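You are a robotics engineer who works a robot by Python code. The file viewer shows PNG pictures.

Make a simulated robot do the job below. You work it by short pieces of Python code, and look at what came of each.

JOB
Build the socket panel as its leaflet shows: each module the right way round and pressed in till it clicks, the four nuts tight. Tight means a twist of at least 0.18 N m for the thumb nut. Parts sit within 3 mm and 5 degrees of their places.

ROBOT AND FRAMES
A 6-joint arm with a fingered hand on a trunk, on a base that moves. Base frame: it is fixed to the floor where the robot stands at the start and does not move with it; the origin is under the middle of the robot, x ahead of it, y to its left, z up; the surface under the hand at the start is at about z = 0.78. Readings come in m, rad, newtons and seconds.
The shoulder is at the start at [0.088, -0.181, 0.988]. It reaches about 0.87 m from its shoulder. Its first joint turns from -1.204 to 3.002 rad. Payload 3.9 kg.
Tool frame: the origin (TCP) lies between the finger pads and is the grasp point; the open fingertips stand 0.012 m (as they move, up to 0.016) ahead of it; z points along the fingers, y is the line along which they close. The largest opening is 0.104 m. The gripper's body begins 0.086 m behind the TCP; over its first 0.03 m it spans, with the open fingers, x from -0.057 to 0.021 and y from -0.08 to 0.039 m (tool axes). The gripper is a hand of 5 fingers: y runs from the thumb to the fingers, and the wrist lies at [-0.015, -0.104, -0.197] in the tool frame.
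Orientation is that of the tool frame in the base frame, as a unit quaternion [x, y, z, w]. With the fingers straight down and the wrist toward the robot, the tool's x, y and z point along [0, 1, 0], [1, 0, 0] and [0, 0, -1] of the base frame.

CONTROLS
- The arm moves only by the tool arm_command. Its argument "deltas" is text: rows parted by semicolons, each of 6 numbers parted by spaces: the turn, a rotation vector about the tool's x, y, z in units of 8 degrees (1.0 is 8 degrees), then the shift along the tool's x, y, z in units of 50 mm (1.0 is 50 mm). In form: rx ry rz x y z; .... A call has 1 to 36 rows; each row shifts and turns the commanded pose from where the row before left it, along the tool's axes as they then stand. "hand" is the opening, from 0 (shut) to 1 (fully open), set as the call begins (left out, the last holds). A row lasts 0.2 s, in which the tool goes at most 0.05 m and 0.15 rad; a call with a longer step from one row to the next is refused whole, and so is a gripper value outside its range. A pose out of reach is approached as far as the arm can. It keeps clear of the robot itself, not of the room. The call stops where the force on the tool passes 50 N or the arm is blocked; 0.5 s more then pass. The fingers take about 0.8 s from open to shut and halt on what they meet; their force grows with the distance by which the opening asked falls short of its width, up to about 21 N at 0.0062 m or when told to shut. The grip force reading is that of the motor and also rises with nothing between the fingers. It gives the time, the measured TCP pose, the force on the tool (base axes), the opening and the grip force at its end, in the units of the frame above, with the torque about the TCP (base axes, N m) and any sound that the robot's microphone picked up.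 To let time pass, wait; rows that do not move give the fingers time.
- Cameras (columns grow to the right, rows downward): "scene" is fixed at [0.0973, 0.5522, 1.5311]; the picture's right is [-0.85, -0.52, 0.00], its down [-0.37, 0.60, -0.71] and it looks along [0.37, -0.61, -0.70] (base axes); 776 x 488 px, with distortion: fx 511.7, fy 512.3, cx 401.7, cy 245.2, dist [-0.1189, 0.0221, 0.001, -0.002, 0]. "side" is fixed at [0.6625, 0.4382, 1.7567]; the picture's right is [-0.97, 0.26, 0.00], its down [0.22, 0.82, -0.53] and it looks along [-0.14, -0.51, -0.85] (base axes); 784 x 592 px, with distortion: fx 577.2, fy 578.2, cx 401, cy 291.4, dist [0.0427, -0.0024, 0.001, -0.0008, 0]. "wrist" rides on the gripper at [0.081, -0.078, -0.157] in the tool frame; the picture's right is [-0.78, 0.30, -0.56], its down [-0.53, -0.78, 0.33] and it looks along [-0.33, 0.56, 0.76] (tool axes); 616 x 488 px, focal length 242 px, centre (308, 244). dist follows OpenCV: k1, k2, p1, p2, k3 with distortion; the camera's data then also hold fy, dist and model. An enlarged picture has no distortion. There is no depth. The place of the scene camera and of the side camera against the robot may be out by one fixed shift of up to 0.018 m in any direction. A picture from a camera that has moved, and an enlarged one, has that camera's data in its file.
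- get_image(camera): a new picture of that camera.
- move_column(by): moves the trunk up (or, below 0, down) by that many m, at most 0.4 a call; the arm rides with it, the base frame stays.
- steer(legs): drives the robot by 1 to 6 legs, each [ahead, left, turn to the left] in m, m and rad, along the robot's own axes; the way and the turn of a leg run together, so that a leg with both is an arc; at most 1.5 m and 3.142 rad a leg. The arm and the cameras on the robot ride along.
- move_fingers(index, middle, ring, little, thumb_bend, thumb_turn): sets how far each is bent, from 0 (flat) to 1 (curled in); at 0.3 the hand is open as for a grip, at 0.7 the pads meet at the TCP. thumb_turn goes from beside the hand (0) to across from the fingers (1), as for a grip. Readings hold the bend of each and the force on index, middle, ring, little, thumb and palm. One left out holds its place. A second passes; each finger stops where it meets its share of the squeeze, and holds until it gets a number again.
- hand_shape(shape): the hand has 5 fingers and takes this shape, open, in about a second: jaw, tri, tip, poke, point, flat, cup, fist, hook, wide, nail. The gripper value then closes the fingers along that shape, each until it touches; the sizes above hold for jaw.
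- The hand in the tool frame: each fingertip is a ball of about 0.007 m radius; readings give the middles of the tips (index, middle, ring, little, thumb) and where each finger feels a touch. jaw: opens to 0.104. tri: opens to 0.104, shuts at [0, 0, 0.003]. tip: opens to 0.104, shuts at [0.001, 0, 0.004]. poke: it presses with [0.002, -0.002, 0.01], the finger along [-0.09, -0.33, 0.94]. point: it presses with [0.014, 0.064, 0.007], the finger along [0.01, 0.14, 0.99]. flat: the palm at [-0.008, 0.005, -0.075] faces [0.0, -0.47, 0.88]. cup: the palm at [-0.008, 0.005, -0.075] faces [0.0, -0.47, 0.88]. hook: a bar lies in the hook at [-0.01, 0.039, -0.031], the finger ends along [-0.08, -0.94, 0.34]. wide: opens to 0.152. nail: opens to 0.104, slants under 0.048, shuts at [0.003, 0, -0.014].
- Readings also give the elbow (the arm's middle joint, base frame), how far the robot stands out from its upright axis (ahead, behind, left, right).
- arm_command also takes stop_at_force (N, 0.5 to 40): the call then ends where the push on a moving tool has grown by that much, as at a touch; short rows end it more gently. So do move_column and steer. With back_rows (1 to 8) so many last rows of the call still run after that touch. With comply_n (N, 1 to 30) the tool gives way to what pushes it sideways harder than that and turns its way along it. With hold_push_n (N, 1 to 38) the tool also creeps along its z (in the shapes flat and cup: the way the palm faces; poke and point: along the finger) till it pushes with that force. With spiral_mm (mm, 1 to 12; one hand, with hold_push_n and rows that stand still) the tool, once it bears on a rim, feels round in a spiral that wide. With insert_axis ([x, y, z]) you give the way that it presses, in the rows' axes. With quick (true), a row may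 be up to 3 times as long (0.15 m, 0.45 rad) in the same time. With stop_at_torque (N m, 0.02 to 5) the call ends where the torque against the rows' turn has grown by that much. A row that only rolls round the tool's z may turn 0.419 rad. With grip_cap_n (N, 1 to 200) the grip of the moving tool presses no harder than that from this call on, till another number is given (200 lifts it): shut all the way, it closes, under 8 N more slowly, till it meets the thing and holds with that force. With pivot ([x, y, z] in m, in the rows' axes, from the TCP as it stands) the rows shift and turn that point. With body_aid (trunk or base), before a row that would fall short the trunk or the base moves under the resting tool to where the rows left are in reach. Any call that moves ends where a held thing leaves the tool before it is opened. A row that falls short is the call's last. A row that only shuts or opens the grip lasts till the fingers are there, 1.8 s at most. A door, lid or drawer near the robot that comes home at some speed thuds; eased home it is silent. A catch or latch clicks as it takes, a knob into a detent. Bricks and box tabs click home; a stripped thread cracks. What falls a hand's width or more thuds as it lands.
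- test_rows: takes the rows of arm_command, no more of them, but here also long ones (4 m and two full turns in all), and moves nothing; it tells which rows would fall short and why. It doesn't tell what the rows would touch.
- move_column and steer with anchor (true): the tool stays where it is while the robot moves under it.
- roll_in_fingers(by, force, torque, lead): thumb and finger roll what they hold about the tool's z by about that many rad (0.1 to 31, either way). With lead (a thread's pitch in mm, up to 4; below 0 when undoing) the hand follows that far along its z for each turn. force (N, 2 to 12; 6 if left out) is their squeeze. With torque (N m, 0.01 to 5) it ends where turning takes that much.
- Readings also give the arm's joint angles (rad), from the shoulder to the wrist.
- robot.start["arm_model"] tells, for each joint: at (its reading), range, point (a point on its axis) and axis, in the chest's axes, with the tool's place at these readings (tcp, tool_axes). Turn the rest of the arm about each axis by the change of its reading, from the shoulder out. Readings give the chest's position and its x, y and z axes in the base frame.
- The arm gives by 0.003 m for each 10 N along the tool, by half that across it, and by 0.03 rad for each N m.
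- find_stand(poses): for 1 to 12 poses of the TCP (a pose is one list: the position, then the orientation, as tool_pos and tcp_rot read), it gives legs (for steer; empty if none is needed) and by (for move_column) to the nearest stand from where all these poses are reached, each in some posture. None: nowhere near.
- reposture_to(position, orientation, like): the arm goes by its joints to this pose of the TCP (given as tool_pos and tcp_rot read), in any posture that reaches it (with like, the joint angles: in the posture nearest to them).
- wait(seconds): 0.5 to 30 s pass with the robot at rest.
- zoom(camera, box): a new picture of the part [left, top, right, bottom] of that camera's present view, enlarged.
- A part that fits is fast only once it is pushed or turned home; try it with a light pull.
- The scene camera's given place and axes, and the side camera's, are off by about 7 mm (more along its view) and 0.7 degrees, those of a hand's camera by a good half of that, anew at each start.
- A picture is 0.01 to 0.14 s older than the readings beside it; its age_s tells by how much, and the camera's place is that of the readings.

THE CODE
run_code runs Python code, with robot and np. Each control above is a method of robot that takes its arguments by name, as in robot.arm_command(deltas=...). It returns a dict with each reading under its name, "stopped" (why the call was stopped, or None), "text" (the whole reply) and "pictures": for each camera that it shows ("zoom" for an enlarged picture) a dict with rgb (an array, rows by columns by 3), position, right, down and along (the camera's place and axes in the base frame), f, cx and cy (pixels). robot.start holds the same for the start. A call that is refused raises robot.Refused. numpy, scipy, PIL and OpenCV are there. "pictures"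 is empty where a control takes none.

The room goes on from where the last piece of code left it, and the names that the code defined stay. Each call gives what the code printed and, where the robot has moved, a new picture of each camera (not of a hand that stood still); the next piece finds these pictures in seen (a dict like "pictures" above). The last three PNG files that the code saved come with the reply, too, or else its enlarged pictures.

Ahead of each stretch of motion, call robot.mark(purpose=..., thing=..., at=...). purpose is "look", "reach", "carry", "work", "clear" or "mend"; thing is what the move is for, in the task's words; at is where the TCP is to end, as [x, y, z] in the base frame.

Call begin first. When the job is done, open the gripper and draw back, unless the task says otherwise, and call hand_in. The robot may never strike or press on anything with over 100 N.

Request:
begin()

```text
The code runs in /workdir/runs/start0.
time_s: 0.0
tool_pos: [0.2809, -0.3586, 1.0894]
tcp_rot: [0.707, 0.707, 0.0, -0.001]
wrist_force: [0.2, 0.4, -0.2]
torque: [-0.01, 0.01, -0.03]
width: 0.1036
finger_force: 0.2
shape: jaw
bend: [0.3, 0.3, 0.3, 0.3, 0.3, 0.97]
finger forces: [0.0, 0.0, 0.1, 0.0, 0.0, 0.0]
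fingertips: [[0.0063, 0.0577, 0.0026], [-0.0106, 0.059, 0.0036], [-0.0273, 0.0592, 0.0], [-0.0432, 0.057, -0.0196], [-0.0006, -0.0592, 0.0016]]
joint angles: [1.445, 2.009, 0.0, 2.292, 2.21, -1.682, 0.644]
elbow: [-0.0276, -0.4824, 1.0755]
trunk travel left (down, up): [-0.115, 0.343]
robot x, y, heading: [-0.0043, -0.0028, 0.003]
stands out: [0.356, 0.284, 0.284, 0.565]
chest position: [0.0514, -0.0036, 0.9989]
chest axes: [[0.9537, 0.0011, -0.3008], [0.0, 1.0, 0.0036], [0.3008, -0.0034, 0.9537]]
at 0 s; pictures: scene, wrist, side
```

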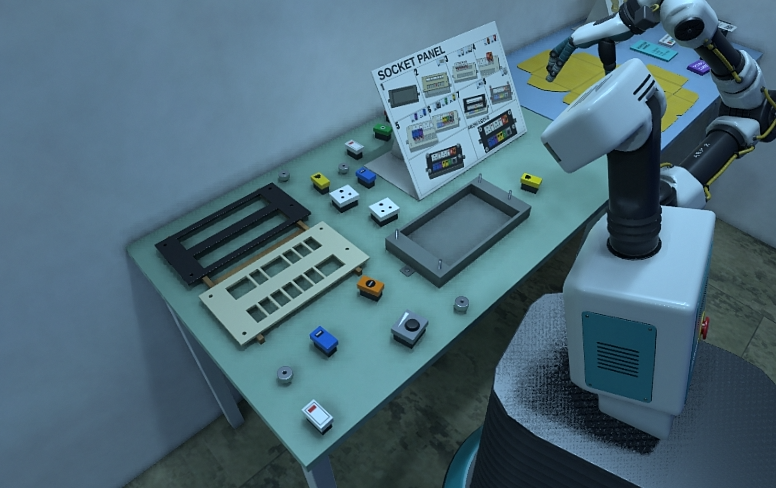

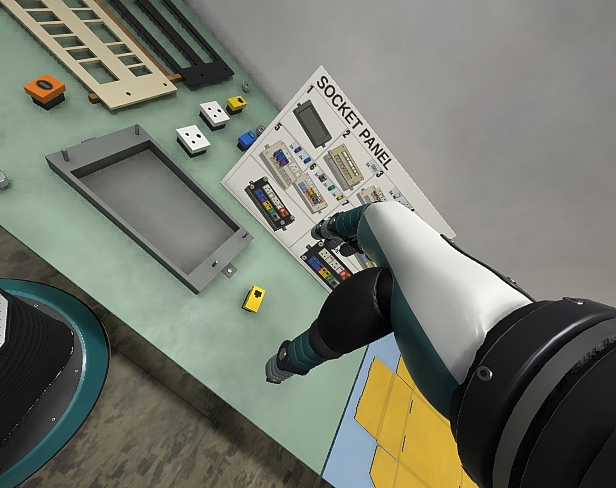

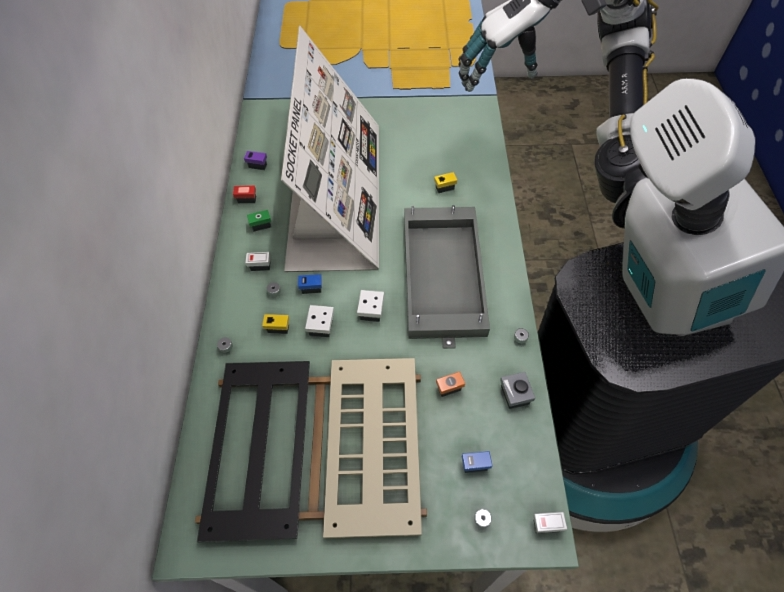

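```python
import pprint
pprint.pprint({k:v for k,v in robot.start.items() if k not in('pictures','text')})
for k,v in robot.start['pictures'].items(): print(k,{a:b for a,b in v.items() if a!='rgb'})
r=robot.zoom(camera='scene',box=[365,15,535,200])
print(r['pictures']['zoom']['rgb'].shape, {a:b for a,b in r['pictures']['zoom'].items() if a!='rgb'})
r=robot.zoom(camera='wrist',box=[215,60,460,300])
```

```text
{'arm_model': {'at': [1.44513,
                      2.00887,
                      0.0,
                      2.29197,
                      2.20924,
                      -1.68197,
                      0.64368],
               'axis': [[-0.0011, -1.0, 0.0034],
                        [-0.1244, -0.0033, -0.9922],
                        [0.0, 0.0, 0.0],
                        [-0.8981, 0.4256, 0.1112],
                        [0.372, 0.5999, 0.7083],
                        [0.3467, -0.7977, 0.4935],
                        [0.8145, -0.005, -0.5802]],
               'point': [[0.0386, -0.108, 0.0012],
                         [0.0386, -0.1777, 0.0014],
                         [-0.0033, -0.2676, 0.007],
                         [-0.0974, -0.4771, 0.0496],
                         [-0.0683, -0.4392, 0.1391],
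                         [0.0298, -0.3648, 0.3155],
                         [0.0746, -0.3651, 0.2836]],
               'range': [[-1.15192, 2.96706],
                         [-0.40143, 2.56563],
                         [0.0, 0.0],
                         [0.03491, 2.51327],
                         [-2.86234, 2.86234],
                         [-2.00713, 2.00713],
                         [-3.00197, 3.00197]],
               'slides': [False, False, False, False, False, False, False],
               'tcp': [0.1888, -0.351, 0.1588],
               'tool_axes': [[0.0019, 1.0, -0.0059],
                             [0.9535, 0.0, 0.3013],
                             [0.3013, -0.0062, -0.9535]]},
 'bend': [0.3, 0.3, 0.3, 0.3, 0.3, 0.97],
 'chest axes': [[0.9537, 0.0011, -0.3008],
                [0.0, 1.0, 0.0036],
                [0.3008, -0.0034, 0.9537]],
 'chest position': [0.0514, -0.0036, 0.9989],
 'elbow': [-0.0276, -0.4824, 1.0755],
 'finger forces': [0.0, 0.0, 0.1, 0.0, 0.0, 0.0],
 'finger_force': 0.2,
 'fingertips': [[0.0063, 0.0577, 0.0026],
                [-0.0106, 0.059, 0.0036],
                [-0.0273, 0.0592, 0.0],
                [-0.0432, 0.057, -0.0196],
                [-0.0006, -0.0592, 0.0016]],
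 'joint angles': [1.445, 2.009, 0.0, 2.292, 2.21, -1.682, 0.644],
 'robot x, y, heading': [-0.0043, -0.0028, 0.003],
 'shape': 'jaw',
 'stands out': [0.356, 0.284, 0.284, 0.565],
 'stopped': None,
 'tcp_rot': [0.707, 0.707, 0.0, -0.001],
 'time_s': 0.0,
 'tool_pos': [0.2809, -0.3586, 1.0894],
 'torque': [-0.01, 0.01, -0.03],
 'trunk travel left (down, up)': [-0.115, 0.343],
 'width': 0.1036,
 'wrist_force': [0.2, 0.4, -0.2]}
scene {'position': array([0.0973, 0.5522, 1.5311]), 'right': array([-0.8536, -0.5209,  0.    ]), 'down': array([-0.366 ,  0.5998, -0.7116]), 'along': array([ 0.3707, -0.6074, -0.7026]), 'f': 511.7, 'cx': 401.7, 'cy': 245.2, 'fy': 512.3, 'dist': array([-0.1189,  0.0221,  0.001 , -0.002 ,  0.    ]), 'model': 'radial', 'age_s': 0.029}
wrist {'position': array([ 0.2037, -0.278 ,  1.2475]), 'right': array([ 0.2956, -0.7768,  0.556 ]), 'down': array([-0.777 , -0.5341, -0.3332]), 'along': array([ 0.5558, -0.3335, -0.7614]), 'f': 241.6, 'cx': 308.0, 'cy': 244.0, 'age_s': 0.024}
side {'position': array([0.6625, 0.4382, 1.7567]), 'right': array([-0.9659,  0.2588,  0.    ]), 'down': array([ 0.22  ,  0.8211, -0.5267]), 'along': array([-0.1363, -0.5088, -0.85  ]), 'f': 577.2, 'cx': 401.0, 'cy': 291.4, 'fy': 578.2, 'dist': array([ 0.0427, -0.0024,  0.001 , -0.0008,  0.    ]), 'model': 'radial', 'age_s': 0.047}
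(487, 776, 3) {'position': array([0.0973, 0.5522, 1.5311]), 'right': array([-0.8536, -0.5209,  0.    ]), 'down': array([-0.366 ,  0.5998, -0.7116]), 'along': array([ 0.3707, -0.6074, -0.7026]), 'f': 1291.3, 'cx': 260.5, 'cy': 601.4, 'age_s': 0.029}
at 0 s; pictures: 002_zoom.png, 003_zoom.png
```

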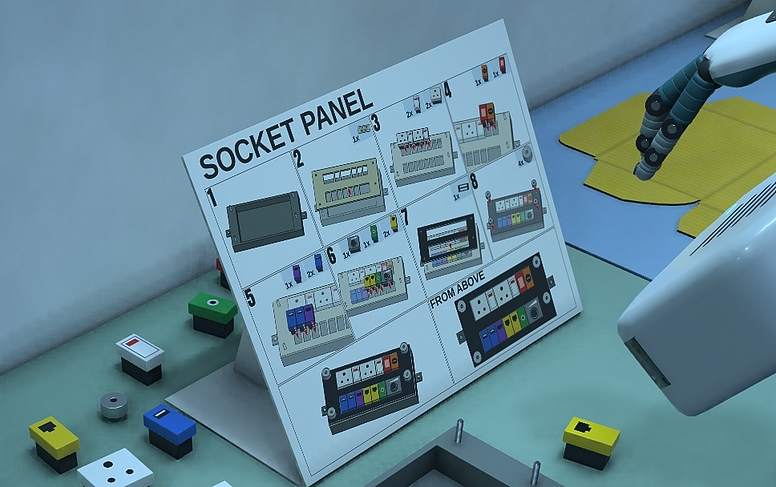

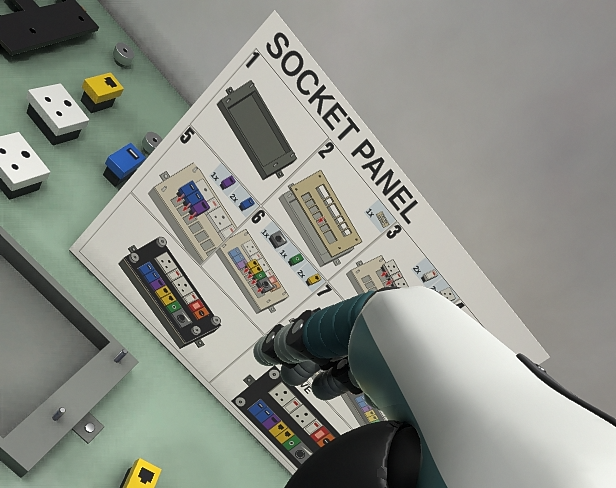

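```python
import cv2
from PIL import Image
def save(name,rgb): Image.fromarray(np.ascontiguousarray(rgb)).save(name)
def ray(p,u,v):
    if 'dist' in p and p['dist'] is not None:
        K=np.array([[p['f'],0,p['cx']],[0,p.get('fy',p['f']),p['cy']],[0,0,1]])
        x,y=cv2.undistortPointsIter(np.array([[[u,v]]],float),K,np.array(p['dist']),None,None,(3,50,1e-9))[0,0]
    else:
        x=(u-p['cx'])/p['f']; y=(v-p['cy'])/p.get('fy',p['f'])
    d=np.array(p['right'])*x+np.array(p['down'])*y+np.array(p['along'])
    return np.array(p['position'],float),d/np.linalg.norm(d)
def onz(p,u,v,z):
    o,d=ray(p,u,v); return o+d*(z-o[2])/d[2]
def proj(p,P):
    P=np.asarray(P,float); q=P-np.array(p['position'])
    X=q@np.array(p['right']);Y=q@np.array(p['down']);Z=q@np.array(p['along'])
    x=X/Z;y=Y/Z
    if 'dist' in p and p['dist'] is not None:
        k1,k2,p1,p2,k3=p['dist']; r2=x*x+y*y; c=1+k1*r2+k2*r2**2+k3*r2**3
        x,y=x*c+2*p1*x*y+p2*(r2+2*x*x), y*c+p1*(r2+2*y*y)+2*p2*x*y
    return np.stack([p['f']*x+p['cx'],p.get('fy',p['f'])*y+p['cy']],-1)
def tri(obs):
    A=np.zeros((3,3));b=np.zeros(3);R=[]
    for p,u,v in obs:
        o,d=ray(p,u,v);M=np.eye(3)-np.outer(d,d);A+=M;b+=M@o;R.append((o,M))
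    P=np.linalg.solve(A,b)
    return P,[float(np.linalg.norm(M@(P-o))) for o,M in R]
def Z(cam,box): return robot.zoom(camera=cam,box=[int(b) for b in box])['pictures']['zoom']
S0=robot.start['pictures']
za=Z('scene',[375,20,505,101]); zb=Z('scene',[400,105,530,186]); zc=Z('scene',[385,65,515,146])
```

```text
at 0 s; pictures: 004_zoom.png, 005_zoom.png, 006_zoom.png
```

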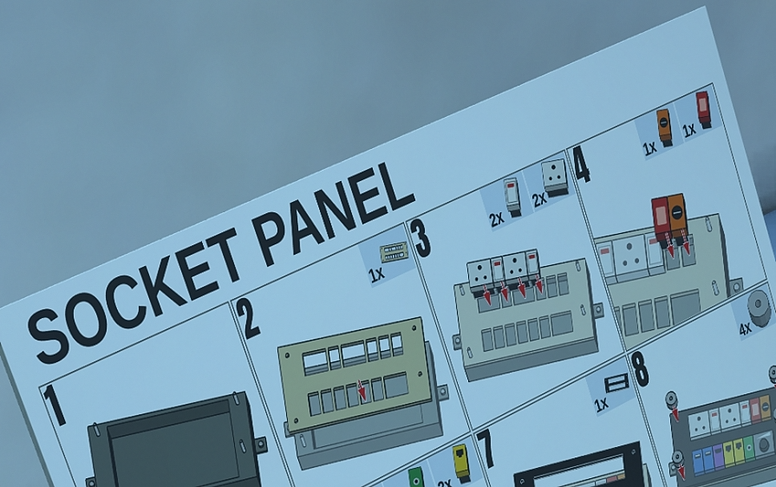

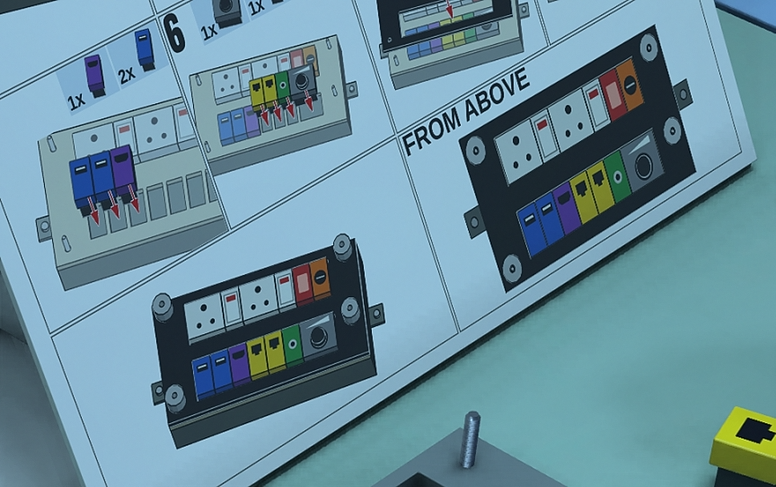

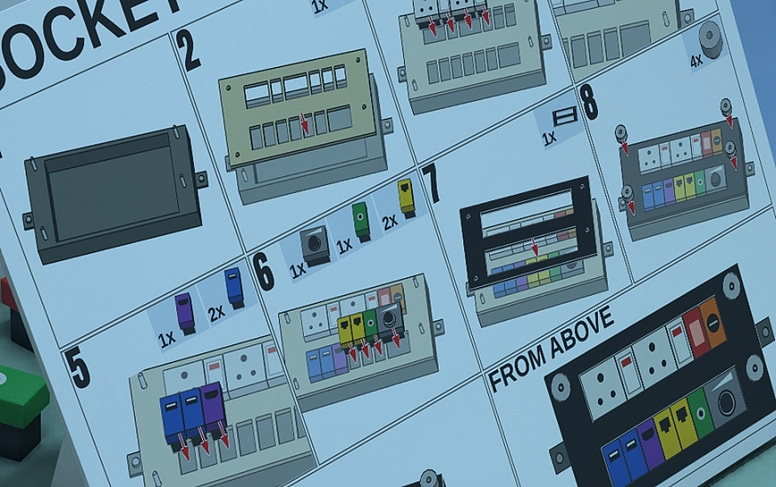

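```python
z=Z('scene',[462,105,527,160])
im=z['rgb']; print(im.shape, z['f'])
# corners of top view in zb
def tozoom(p,q,u,v):
    o,d=ray(p,u,v); return proj(q,o+d)
src=np.float32([tozoom(zb,z,*c) for c in [(458,139),(655,24),(696,172),(506,292)]])
W,H=1200,620
M=cv2.getPerspectiveTransform(src,np.float32([[100,50],[W-100,50],[W-100,H-50],[100,H-50]]))
save('top.png',cv2.warpPerspective(im,M,(W,H),flags=cv2.INTER_CUBIC))
a=Z('side',[225,135,365,240]);b=Z('side',[205,240,395,365])
save('a.png',a['rgb']);save('b.png',b['rgb'])
```

```text
(487, 776, 3) 4373.3
at 0 s; pictures: top.png, a.png, b.png
```

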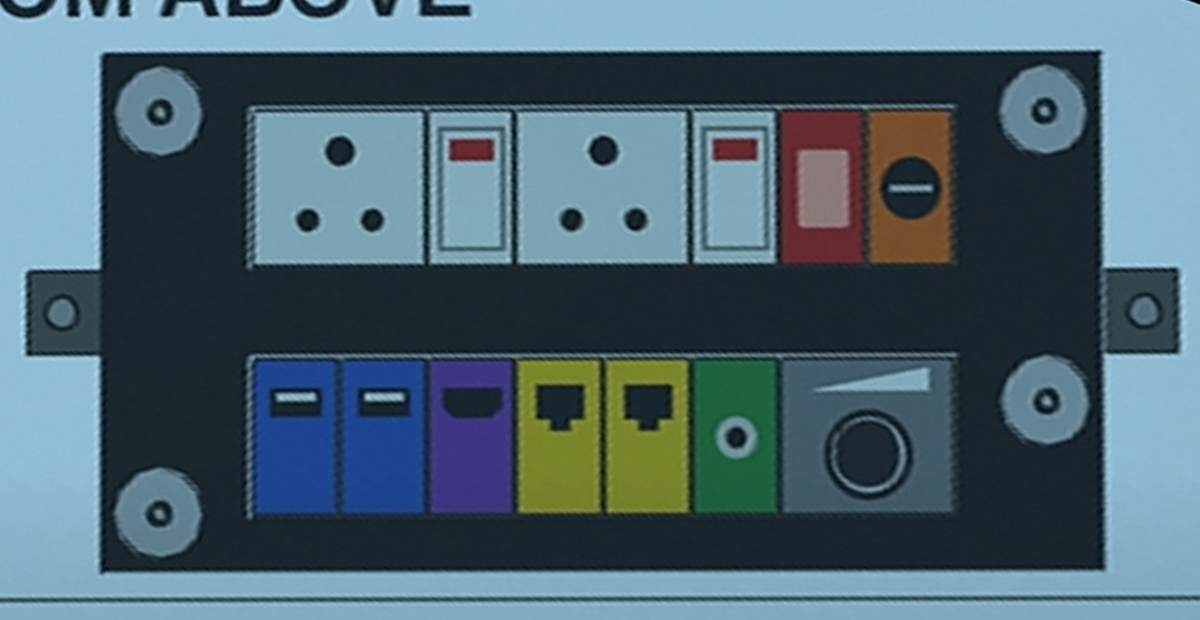

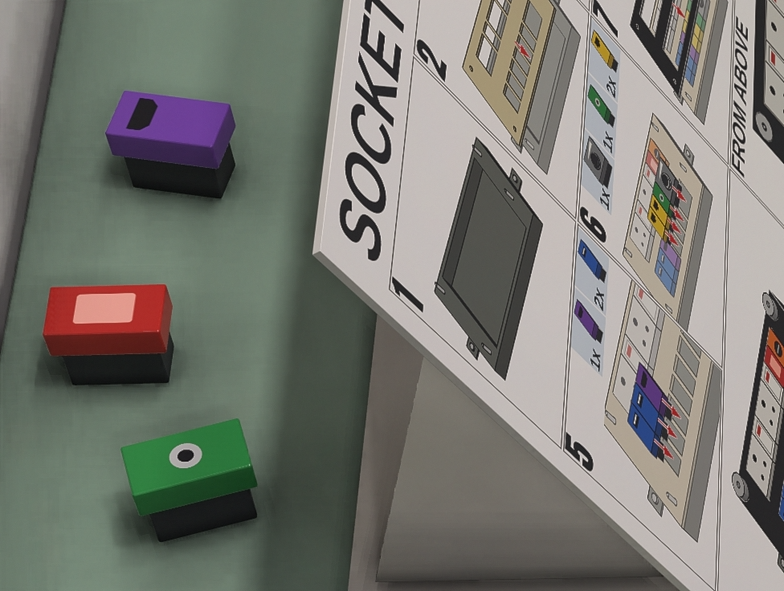

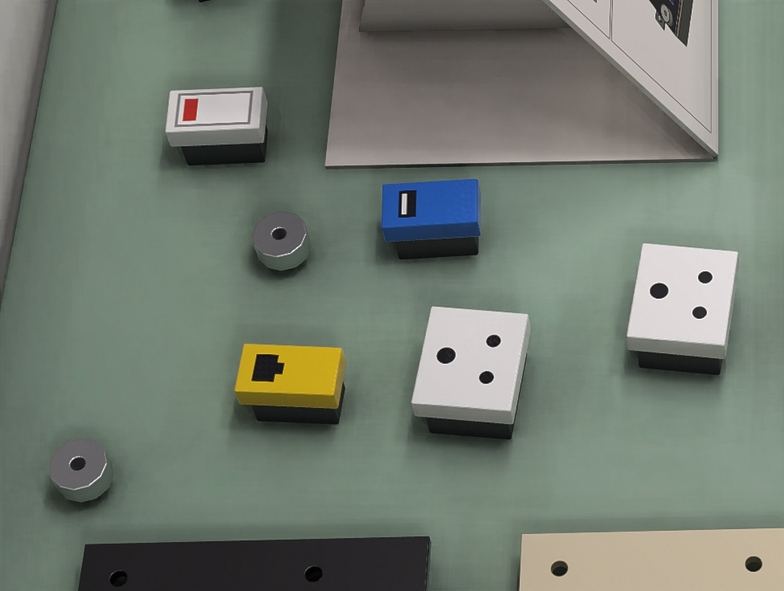

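```python
c=Z('side',[370,160,560,360]);d=Z('side',[410,360,590,550]);e=Z('side',[185,345,440,555])
```

```text
at 0 s; pictures: 010_zoom.png, 011_zoom.png, 012_zoom.png
```

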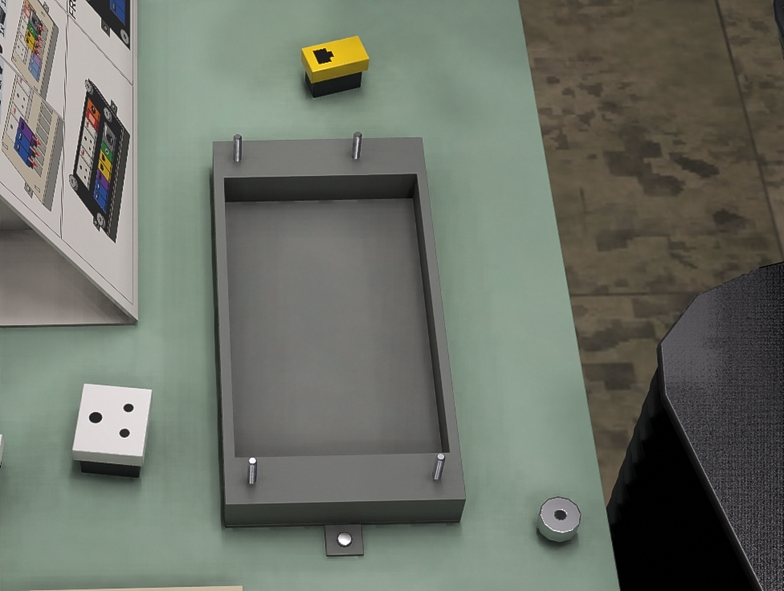

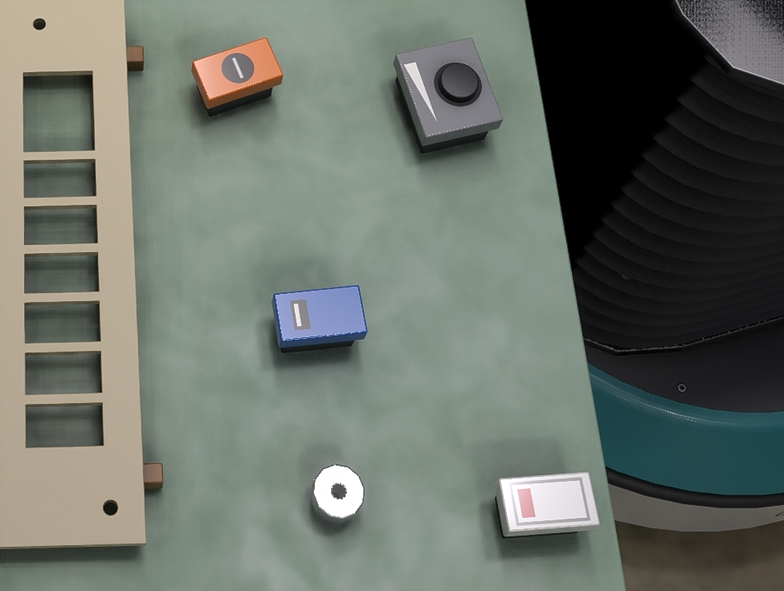

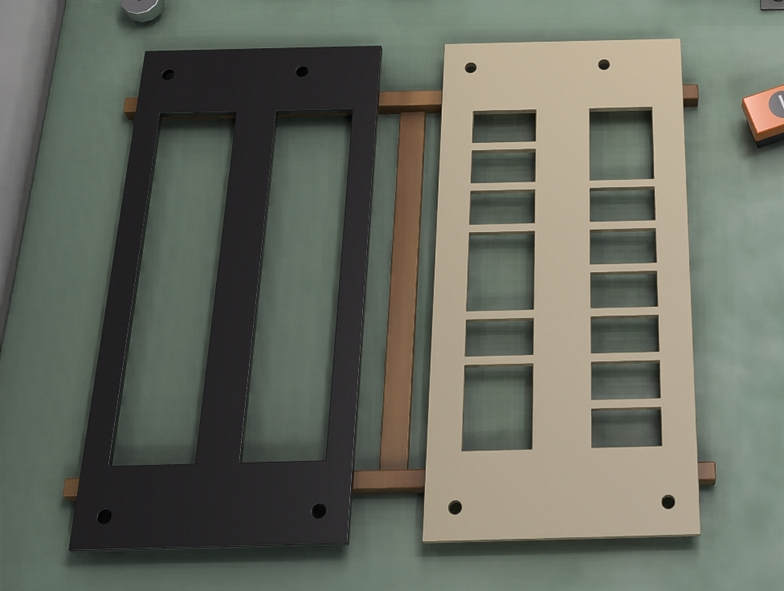

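```python
import time
SZ={'scene':(776,488),'side':(784,592),'wrist':(616,488)}
def mosaic(cam,box,k=6):
    W,H=SZ[cam]; w,h=W/k,H/k
    w=int(np.ceil(w));h=int(np.ceil(h))
    x0,y0,x1,y1=box
    nx=max(1,int(np.ceil((x1-x0-w)/(w*0.9)))+1); ny=max(1,int(np.ceil((y1-y0-h)/(h*0.9)))+1)
    tiles=[]
    for yy in np.linspace(y0,max(y0,y1-h),ny):
        for xx in np.linspace(x0,max(x0,x1-w),nx):
            xx=min(max(0,xx),W-w); yy_=min(max(0,yy),H-h)
            tiles.append(Z(cam,[xx,yy_,int(xx)+w,int(yy_)+h]))
    f=float(np.median([t['f'] for t in tiles]))
    ex=np.array([[(-t['cx'])/t['f'],(-t['cy'])/t['f'],(t['rgb'].shape[1]-t['cx'])/t['f'],(t['rgb'].shape[0]-t['cy'])/t['f']] for t in tiles])
    cx=-np.floor(ex[:,0].min()*f);cy=-np.floor(ex[:,1].min()*f)
    WW=int(ex[:,2].max()*f+cx)+1;HH=int(ex[:,3].max()*f+cy)+1
    out=np.zeros((HH,WW,3),np.float32);wt=np.zeros((HH,WW),np.float32)
    for t in tiles:
        s=f/t['f'];h_,w_=t['rgb'].shape[:2]
        ox=cx-s*t['cx'];oy=cy-s*t['cy']
        X0=max(0,int(ox));Y0=max(0,int(oy));X1=min(WW,int(ox+s*w_)+1);Y1=min(HH,int(oy+s*h_)+1)
        M=np.float32([[s,0,ox-X0],[0,s,oy-Y0]])
        wy=np.minimum(np.arange(h_),np.arange(h_)[::-1])[:,None];wx=np.minimum(np.arange(w_),np.arange(w_)[::-1])[None,:]
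        ww=(np.clip(np.minimum(wx,wy)-2,0,30)**2).astype(np.float32)
        a=cv2.warpAffine(t['rgb'].astype(np.float32),M,(X1-X0,Y1-Y0),flags=cv2.INTER_CUBIC,borderMode=cv2.BORDER_REPLICATE)
        b=cv2.warpAffine(ww,M,(X1-X0,Y1-Y0))
        out[Y0:Y1,X0:X1]+=a*b[...,None];wt[Y0:Y1,X0:X1]+=b
    out=np.clip(out/np.maximum(wt,1e-6)[...,None],0,255).astype(np.uint8)
    t=tiles[0]
    return dict(rgb=out,position=np.mean([t['position'] for t in tiles],0),right=t['right'],down=t['down'],along=t['along'],f=f,cx=cx,cy=cy,cam=cam,n=len(tiles))
t0=time.time()
MS=mosaic('side',[150,10,600,590]); print(MS['rgb'].shape,MS['f'],MS['n'],time.time()-t0)
MC=mosaic('scene',[120,10,620,470]); print(MC['rgb'].shape,MC['f'],MC['n'],time.time()-t0)
MW0=mosaic('wrist',[0,0,400,400]); print(MW0['rgb'].shape,MW0['f'],MW0['n'],time.time()-t0)
def ortho(p,x0,x1,y0,y1,z,res=0.0005):
    # picture: up = +x, left = +y
    xs=np.arange(x1,x0,-res);ys=np.arange(y1,y0,-res)
    X,Y=np.meshgrid(xs,ys,indexing='ij')
    uv=proj(p,np.stack([X,Y,np.full_like(X,z)],-1)).astype(np.float32)
    return cv2.remap(p['rgb'],uv[...,0],uv[...,1],cv2.INTER_LINEAR)
def grid(im,x0,x1,y0,y1,res,step=0.05):
    im=im.copy()
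    for x in np.arange(np.ceil(x0/step)*step,x1,step):
        r=int(round((x1-x)/res));cv2.line(im,(0,r),(12,r),(255,255,0),1);cv2.putText(im,'%.3f'%x,(14,r+4),0,0.4,(255,255,0),1)
        for y in np.arange(np.ceil(y0/step)*step,y1,step):
            cv2.drawMarker(im,(int(round((y1-y)/res)),r),(255,255,0),0,5)
    for y in np.arange(np.ceil(y0/step)*step,y1,step):
        c=int(round((y1-y)/res));cv2.putText(im,'%.2f'%y,(c-16,12),0,0.4,(255,255,0),1)
    return im
B=(0.25,0.9,-0.4,0.5)
save('o1.png',grid(ortho(MS,*B,0.8,0.0007),*B,0.0007));save('o2.png',grid(ortho(MC,*B,0.8,0.0007),*B,0.0007));save('o3.png',grid(ortho(MW0,*B,0.8,0.0007),*B,0.0007))
```

```text
(3450, 2692, 3) 3466.3500000000004 28 26.17853832244873
(2750, 3018, 3) 2884.4 35 52.180408239364624
(2382, 2383, 3) 1437.9 30 66.91022682189941
at 0 s; pictures: o1.png, o2.png, o3.png
```

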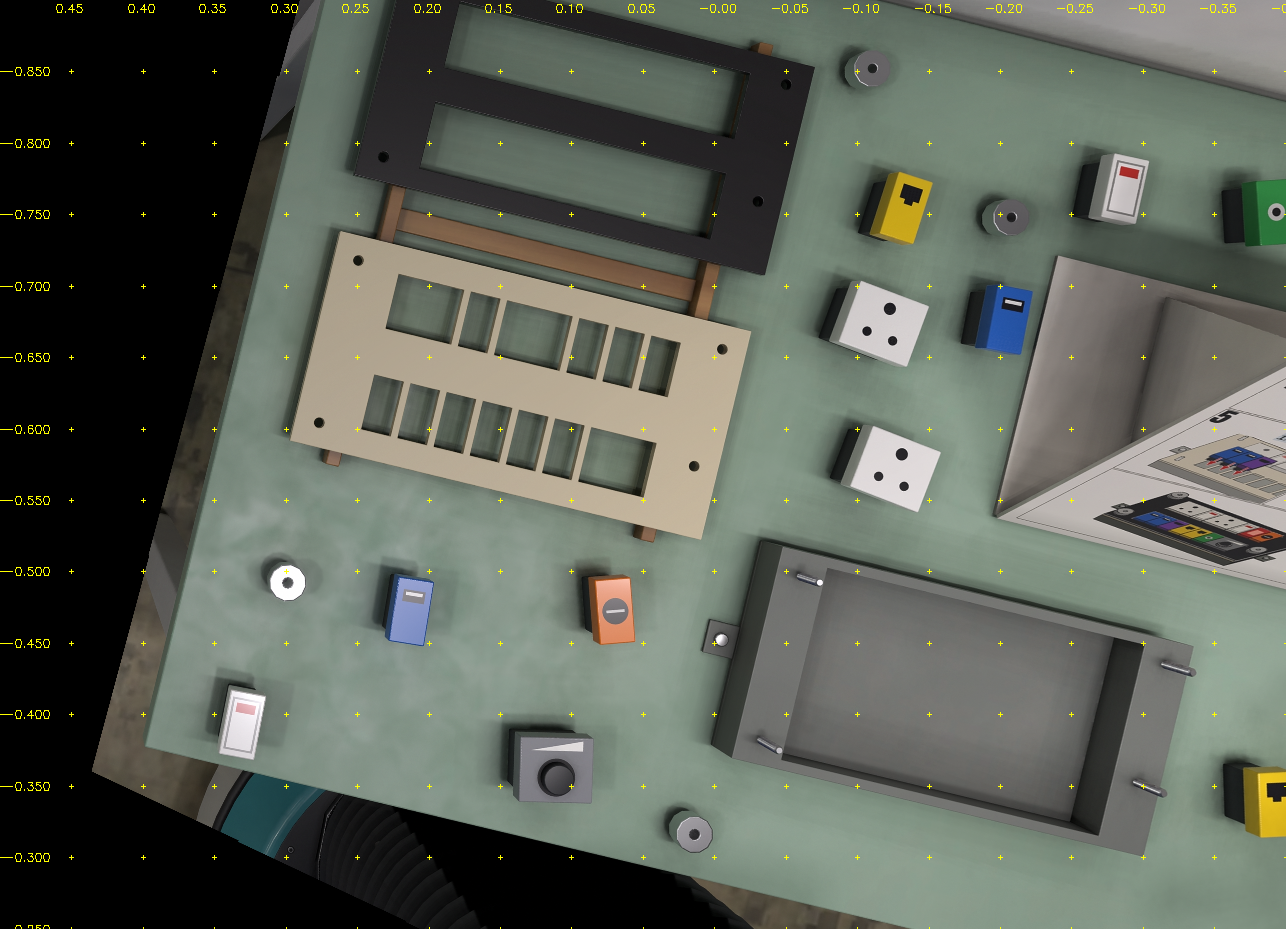

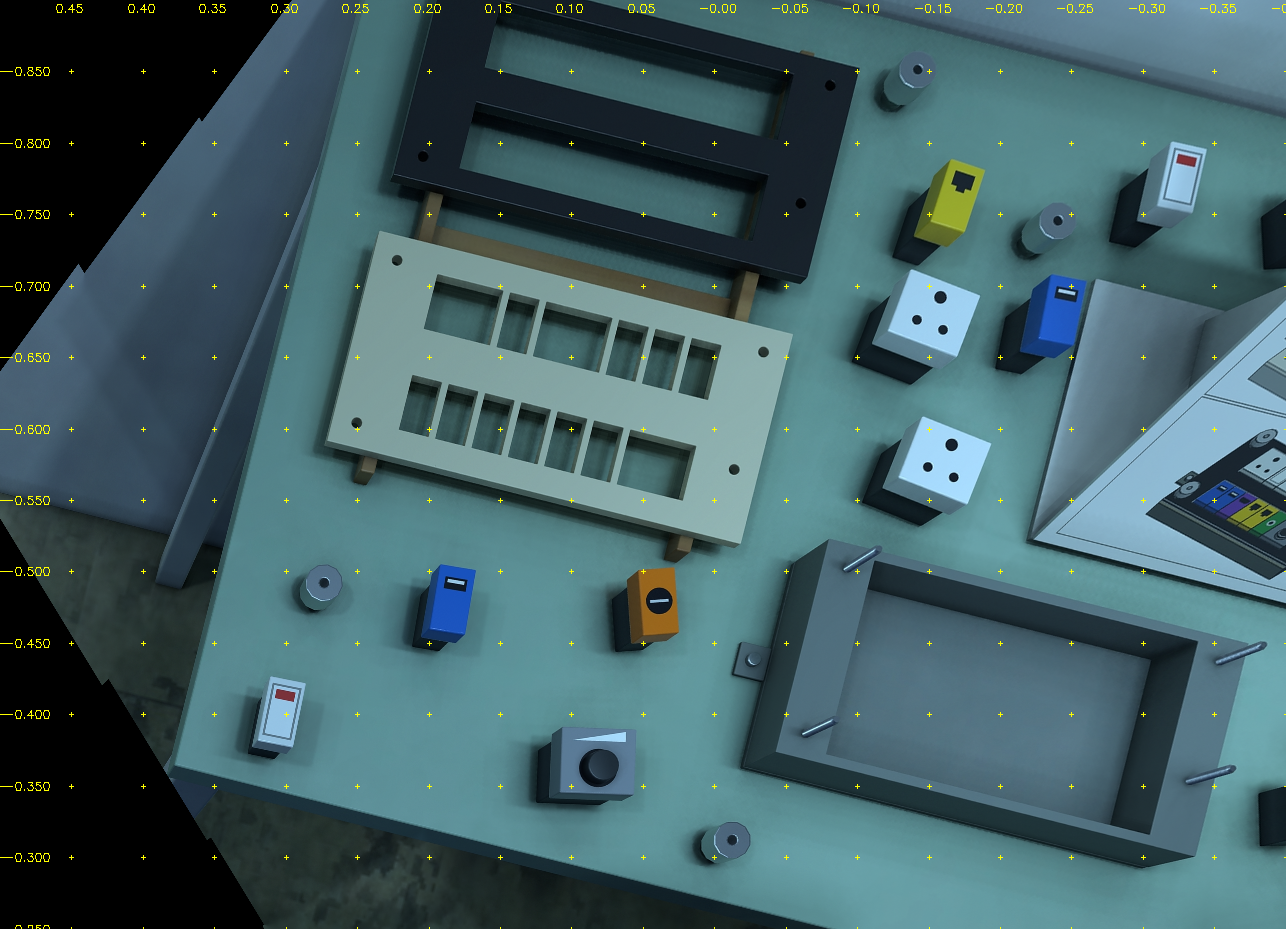

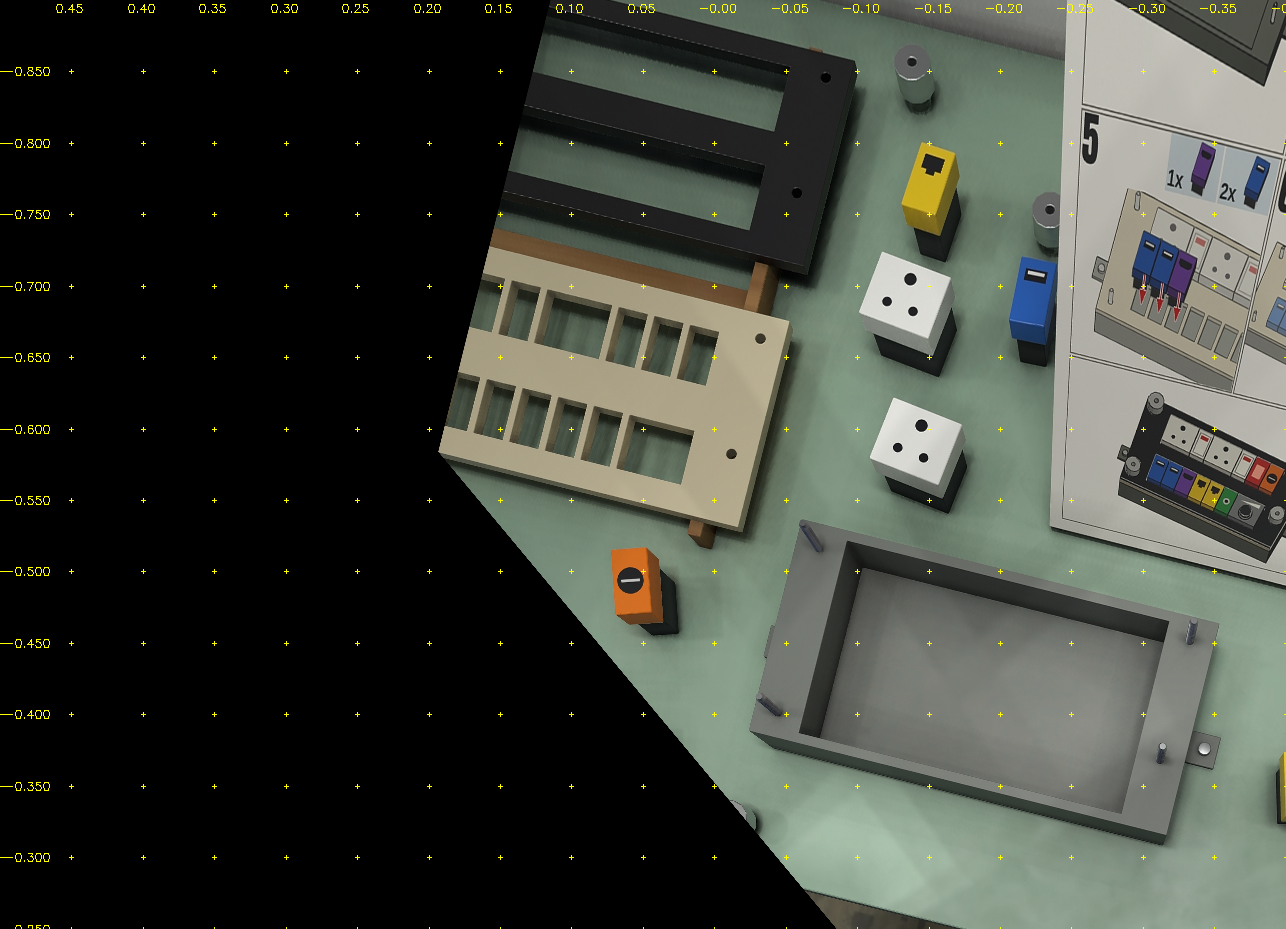

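```python
from scipy.optimize import least_squares
from scipy.spatial.transform import Rotation as Rot
from scipy import ndimage as ndi
def o2w(c,r): return np.array([0.9-r*0.0007,0.5-c*0.0007,0.8])
def patch(p,P,half=0.008,res=0.0001):
    return ortho(p,P[0]-half,P[0]+half,P[1]-half,P[1]+half,P[2],res)
def blob(p,P,rad,res=0.0001):
    half=rad*1.9
    P=np.array(P,float)
    for it in range(2):
        g=cv2.GaussianBlur(patch(p,P,half,res).astype(np.float32).mean(2),(0,0),1.0)
        n=g.shape[0];yy,xx=np.mgrid[:g.shape[0],:g.shape[1]];rr=np.hypot(xx-half/res,yy-half/res)*res
        bg=np.median(g[(rr>rad*1.45)&(rr<rad*1.85)]);fg=np.percentile(g[rr<rad*0.8],60)
        m=(g<(bg+fg)/2)&(rr<rad*1.6)
        lab,k=ndi.label(m)
        if k==0: return P,0
        sz=ndi.sum(m,lab,range(1,k+1));m=ndi.binary_fill_holes(lab==1+np.argmax(sz))
        h=cv2.convexHull(np.argwhere(m)[:,::-1].astype(np.int32));Mo=cv2.moments(h)
        P=P+np.array([half-Mo['m01']/Mo['m00']*res,half-Mo['m10']/Mo['m00']*res,0])
    return P,np.sqrt(Mo['m00']/np.pi)*res
F={'cTL':[(358,260),(397,260),None,.0038],'cBL':[(319,423),(357,423),None,.0038],'cTR':[(722,349),(763,352),(760,339),.0038],'cBR':[(694,466),(734,469),(731,454),.0038],
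'vBL':[(383,157),(423,157),None,.0038],'vTR':[(786,85),(830,86),(826,77),.0038],'vBR':[(757,201),(800,203),(796,192),.0038],
'A0':[(889,308),(940,297),(910,279),.0042],'A1':[(867,331),(917,320),(887,301),.0033],'A2':[(892,341),(943,330),(913,311),.0033],
'B0':[(902,454),(951,445),(921,425),.0042],'B1':[(878,476),(927,467),(897,447),.0033],'B2':[(904,486),(953,477),(923,457),.0033],
'n1':[(872,68),(917,70),(911,62),.0033],'n2':[(1011,217),(1057,221),(1050,210),.0033],'n3':[(287,582),(324,582),None,.0033],'n4':[(694,834),(732,840),None,.0033],
'or':[(615,611),(659,600),(630,580),.009]}
CAMS=[MS,MC,MW0]
OBS=[];rows=[]
for k,v in F.items():
    row=[]
    for ci in range(3):
        if v[ci] is None: row.append(np.zeros((80,80,3),np.uint8));continue
        P,r=blob(CAMS[ci],o2w(*v[ci]),v[3])
        OBS.append((k,ci,proj(CAMS[ci],P)))
        im=patch(CAMS[ci],P,v[3]*2,v[3]*4/80)[:80,:80].copy();im=np.clip(im*(120/max(im.mean(),1)),0,255).astype(np.uint8)
        cv2.circle(im,(40,40),int(round(r/(v[3]*4/80))),(255,0,0),1);row.append(im)
    rows.append(np.vstack(row))
save('f.png',np.hstack(rows))
C={'hBL':[(733,757),(777,752),(750,730)],'hTL':[(783,545),(830,540),(803,520)],'hTR':[(1193,646),(1243,643),(1219,624)],'hBR':[(1144,856),(1195,856),(1165,834)],
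'iBR':[(1099,835),(1149,834),(1122,812)],'iTR':[(1143,643),(1197,641),(1169,621)],'pTR':[(751,331),(793,334),(790,321)],'pBR':[(702,538),(742,541),(742,525)],'pTL':[(340,231),(380,231),None],'pBL':[(290,440),(329,439),None]}
rows=[]
for k,v in C.items():
    row=[]
    for ci in range(3):
        if v[ci] is None: row.append(np.zeros((140,140,3),np.uint8));continue
        im=patch(CAMS[ci],o2w(*v[ci]),0.007)[:140,:140].copy();im=np.clip(im*(120/max(im.mean(),1)),0,255).astype(np.uint8)
        cv2.drawMarker(im,(70,70),(255,0,0),0,7);row.append(im)
    rows.append(np.vstack(row))
save('c.png',np.hstack(rows))
```

```text
at 0 s; pictures: f.png, c.png
```

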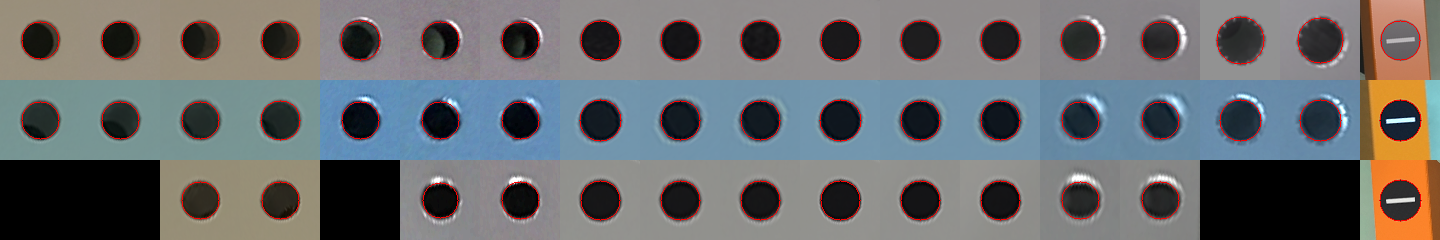

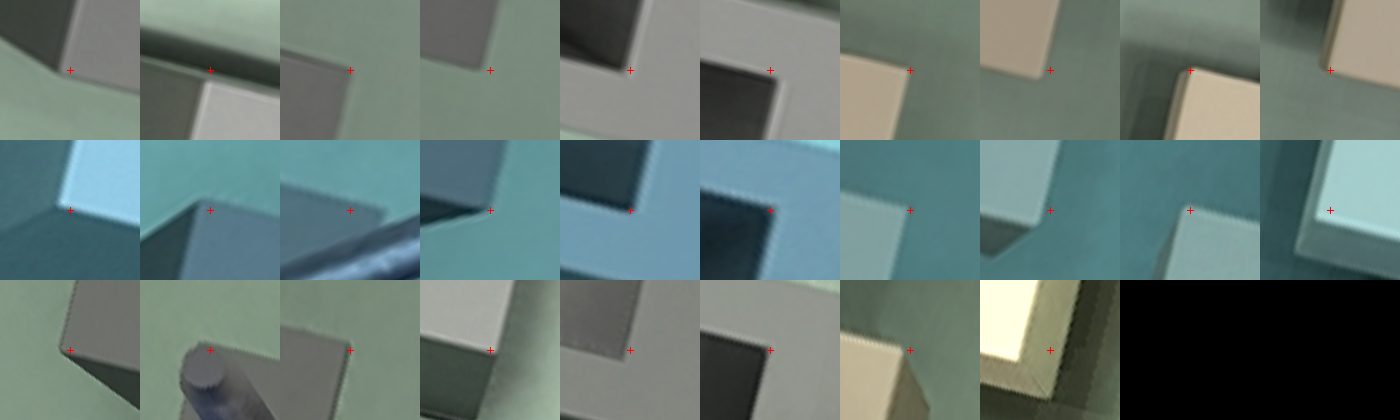

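```python
off={'hBL':[(-9,1),(-13,-4),(-9,-1)],'hTL':[(-5,11),(-8,-11),None],'hTR':[(1,-1),(37,-2),(1,-8)],'hBR':[(-8,0),(2,1),(7,3)],'iBR':[(-7,0),(6,0),(-6,10)],'iTR':[(9,7),(6,-2),(-1,-2)],
'pTR':[(0,-2),(1,-3),(-7,-5)],'pBR':[(-8,10),(-9,17),(-31,11)],'pTL':[(-1,0),(-5,-5),None],'pBL':[(-4,1),(-15,8),None]}
for k,v in off.items():
    for ci in range(3):
        if v[ci] is None: continue
        P=o2w(*C[k][ci])+np.array([-v[ci][1],-v[ci][0],0])*1e-4
        OBS.append((k,ci,proj(CAMS[ci],P)))
def adj(p,dp,dr):
    q=dict(p);R=Rot.from_rotvec(dr).as_matrix()
    q['position']=np.array(p['position'])+dp
    A=np.stack([p['right'],p['down'],p['along']],1);U,_,Vt=np.linalg.svd(A);A=R@U@Vt
    q['right'],q['down'],q['along']=A.T
    return q
names=sorted(set(o[0] for o in OBS))
P0=np.array([tri([(CAMS[ci],*uv) for k,ci,uv in OBS if k==n])[0] for n in names])
LEV=[['cTL','cBL','cTR','cBR','pTR','pBR','pTL','pBL'],['vBL','vTR','vBR'],['A0','A1','A2','B0','B1','B2','or'],['n1','n2','n3','n4'],['hBL','hTL','hTR','hBR','iBR','iTR']]
def res(x):
    cams=[adj(CAMS[i],x[6*i:6*i+3],x[6*i+3:6*i+6]) for i in range(3)];sh=x[18:21];P=x[21:].reshape(-1,3)
    r=[(proj(cams[ci],P[names.index(k)])-uv)/0.7 for k,ci,uv in OBS]
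    r+=[(x[0:3]-sh)/.005,x[3:6]/.008,(x[6:9]-sh)/.005,x[9:12]/.008,x[12:15]/.0025,x[15:18]/.004,sh/.01]
    for g in LEV:
        z=P[[names.index(n) for n in g],2];r.append((z-z.mean())/.0002)
    return np.concatenate(r)
s=least_squares(res,np.r_[np.zeros(21),P0.ravel()],loss='soft_l1',x_scale=0.001)
x=s.x;np.set_printoptions(precision=4,suppress=True,linewidth=160)
print(x[:21].reshape(-1,3));PT=dict(zip(names,x[21:].reshape(-1,3)))
for n in names: print(n,PT[n])
rr=res(x)[:2*len(OBS)].reshape(-1,2)*0.7;print(np.sqrt((rr**2).mean()),np.abs(rr).max())
cS,cC,cW=[adj(CAMS[i],x[6*i:6*i+3],x[6*i+3:6*i+6]) for i in range(3)]
for a_,b_ in [('hBL','hBR'),('hTL','hTR'),('hBL','hTL'),('hBR','hTR'),('pBL','pBR'),('pTL','pTR'),('pBL','pTL'),('pBR','pTR'),('cTL','cTR'),('cTL','cBL'),('cTR','cBR')]:
    d_=PT[b_]-PT[a_];print(a_,b_,np.linalg.norm(d_).round(4),np.degrees(np.arctan2(d_[1],d_[0])).round(2))
```

```text
[[ 0.017  -0.0053 -0.0101]
 [-0.0156  0.0025 -0.0042]
 [ 0.0166  0.005  -0.0064]
 [-0.0005  0.002   0.0022]
 [-0.0005  0.      0.0004]
 [ 0.0011 -0.0011  0.0038]
 [ 0.0157 -0.0001 -0.0074]]
A0 [ 0.6961 -0.1369  0.8084]
A1 [ 0.6807 -0.1209  0.8084]
A2 [ 0.674  -0.1388  0.8084]
B0 [ 0.5953 -0.145   0.8084]
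B1 [ 0.5801 -0.1287  0.8084]
B2 [ 0.573  -0.1465  0.8084]
cBL [0.6184 0.2574 0.7952]
cBR [ 0.5865 -0.0062  0.7951]
cTL [0.7316 0.2295 0.7952]
cTR [ 0.6685 -0.0264  0.7951]
hBL [ 0.3855 -0.0265  0.8071]
hBR [ 0.3141 -0.3148  0.8073]
hTL [ 0.5313 -0.0623  0.8072]
hTR [ 0.4604 -0.3507  0.8072]
iBR [ 0.3289 -0.2836  0.8071]
iTR [ 0.4618 -0.3162  0.8072]
n1 [ 0.8652 -0.133   0.7952]
n2 [ 0.7603 -0.2314  0.7952]
n3 [0.5068 0.2799 0.7952]
n4 [ 0.3281 -0.0056  0.7952]
or [0.4879 0.0551 0.8084]
pBL [0.606  0.2779 0.7952]
pBR [ 0.5347 -0.0111  0.7952]
pTL [0.7519 0.242  0.7952]
pTR [ 0.681  -0.047   0.7952]
vBL [0.8038 0.2117 0.7952]
vBR [ 0.7719 -0.0518  0.7952]
vTR [ 0.8539 -0.072   0.7952]
0.20353265596154888 1.0883500049471877
hBL hBR 0.297 -103.9
hTL hTR 0.297 -103.82
hBL hTL 0.1502 -13.81
hBR hTR 0.1506 -13.82
pBL pBR 0.2977 -103.85
pTL pTR 0.2976 -103.78
pBL pTL 0.1503 -13.82
pBR pTR 0.1507 -13.79
cTL cTR 0.2636 -103.85
cTL cBL 0.1165 166.18
cTR cBR 0.0844 166.16
at 0 s; pictures: none, as the robot has not moved
```

```python
TH=np.radians(-13.82);RT=Rot.from_rotvec([0,0,TH]).as_matrix()
OT=np.mean([PT[k] for k in('hBL','hBR','hTL','hTR')],0);OT[2]=0
def T2B(P): return np.asarray(P,float)@RT.T+OT
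def B2T(P): return (np.asarray(P,float)-OT)@RT
def camT(p):
    q=dict(p);q['position']=B2T(p['position'])
    for k in('right','down','along'): q[k]=np.asarray(p[k])@RT
    return q
tS,tC,tW=camT(cS),camT(cC),camT(cW)
print(OT)
for n in names: print(n,B2T(PT[n]))
B=(-0.2,0.5,-0.45,0.6)
save('o1.png',grid(ortho(tS,*B,0.8084,0.0008),*B,0.0008));save('o2.png',grid(ortho(tC,*B,0.8084,0.0008),*B,0.0008))
B=(0.06,0.42,0.12,0.47)
save('o3.png',grid(ortho(tS,*B,0.7952,0.0003),*B,0.0003,0.02))
```

```text
[ 0.4228 -0.1886  0.    ]
A0 [0.2531 0.1154 0.8084]
A1 [0.2343 0.1274 0.8084]
A2 [0.232  0.1084 0.8084]
B0 [0.157  0.0835 0.8084]
B1 [0.1384 0.0957 0.8084]
B2 [0.1358 0.0767 0.8084]
cBL [0.0834 0.4798 0.7952]
cBR [0.1154 0.2163 0.7951]
cTL [0.2    0.4798 0.7952]
cTR [0.1998 0.2162 0.7951]
hBL [-0.075   0.1485  0.8071]
hBR [-0.0754 -0.1485  0.8073]
hTL [0.0752 0.1485 0.8072]
hTR [ 0.0752 -0.1485  0.8072]
iBR [-0.0685 -0.1147  0.8071]
iTR [ 0.0683 -0.1146  0.8072]
n1 [0.4163 0.1596 0.7952]
n2 [0.338  0.0391 0.7952]
n3 [-0.0304  0.4749  0.7952]
n4 [-0.1357  0.1551  0.7952]
or [0.005  0.2521 0.8084]
pBL [0.0665 0.4967 0.7952]
pBR [0.0663 0.1991 0.7952]
pTL [0.2167 0.4967 0.7952]
pTR [0.2169 0.1991 0.7952]
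vBL [0.2744 0.4797 0.7952]
vBR [0.3064 0.2162 0.7952]
vTR [0.3908 0.2162 0.7952]
at 0 s; pictures: o1.png, o2.png, o3.png
```

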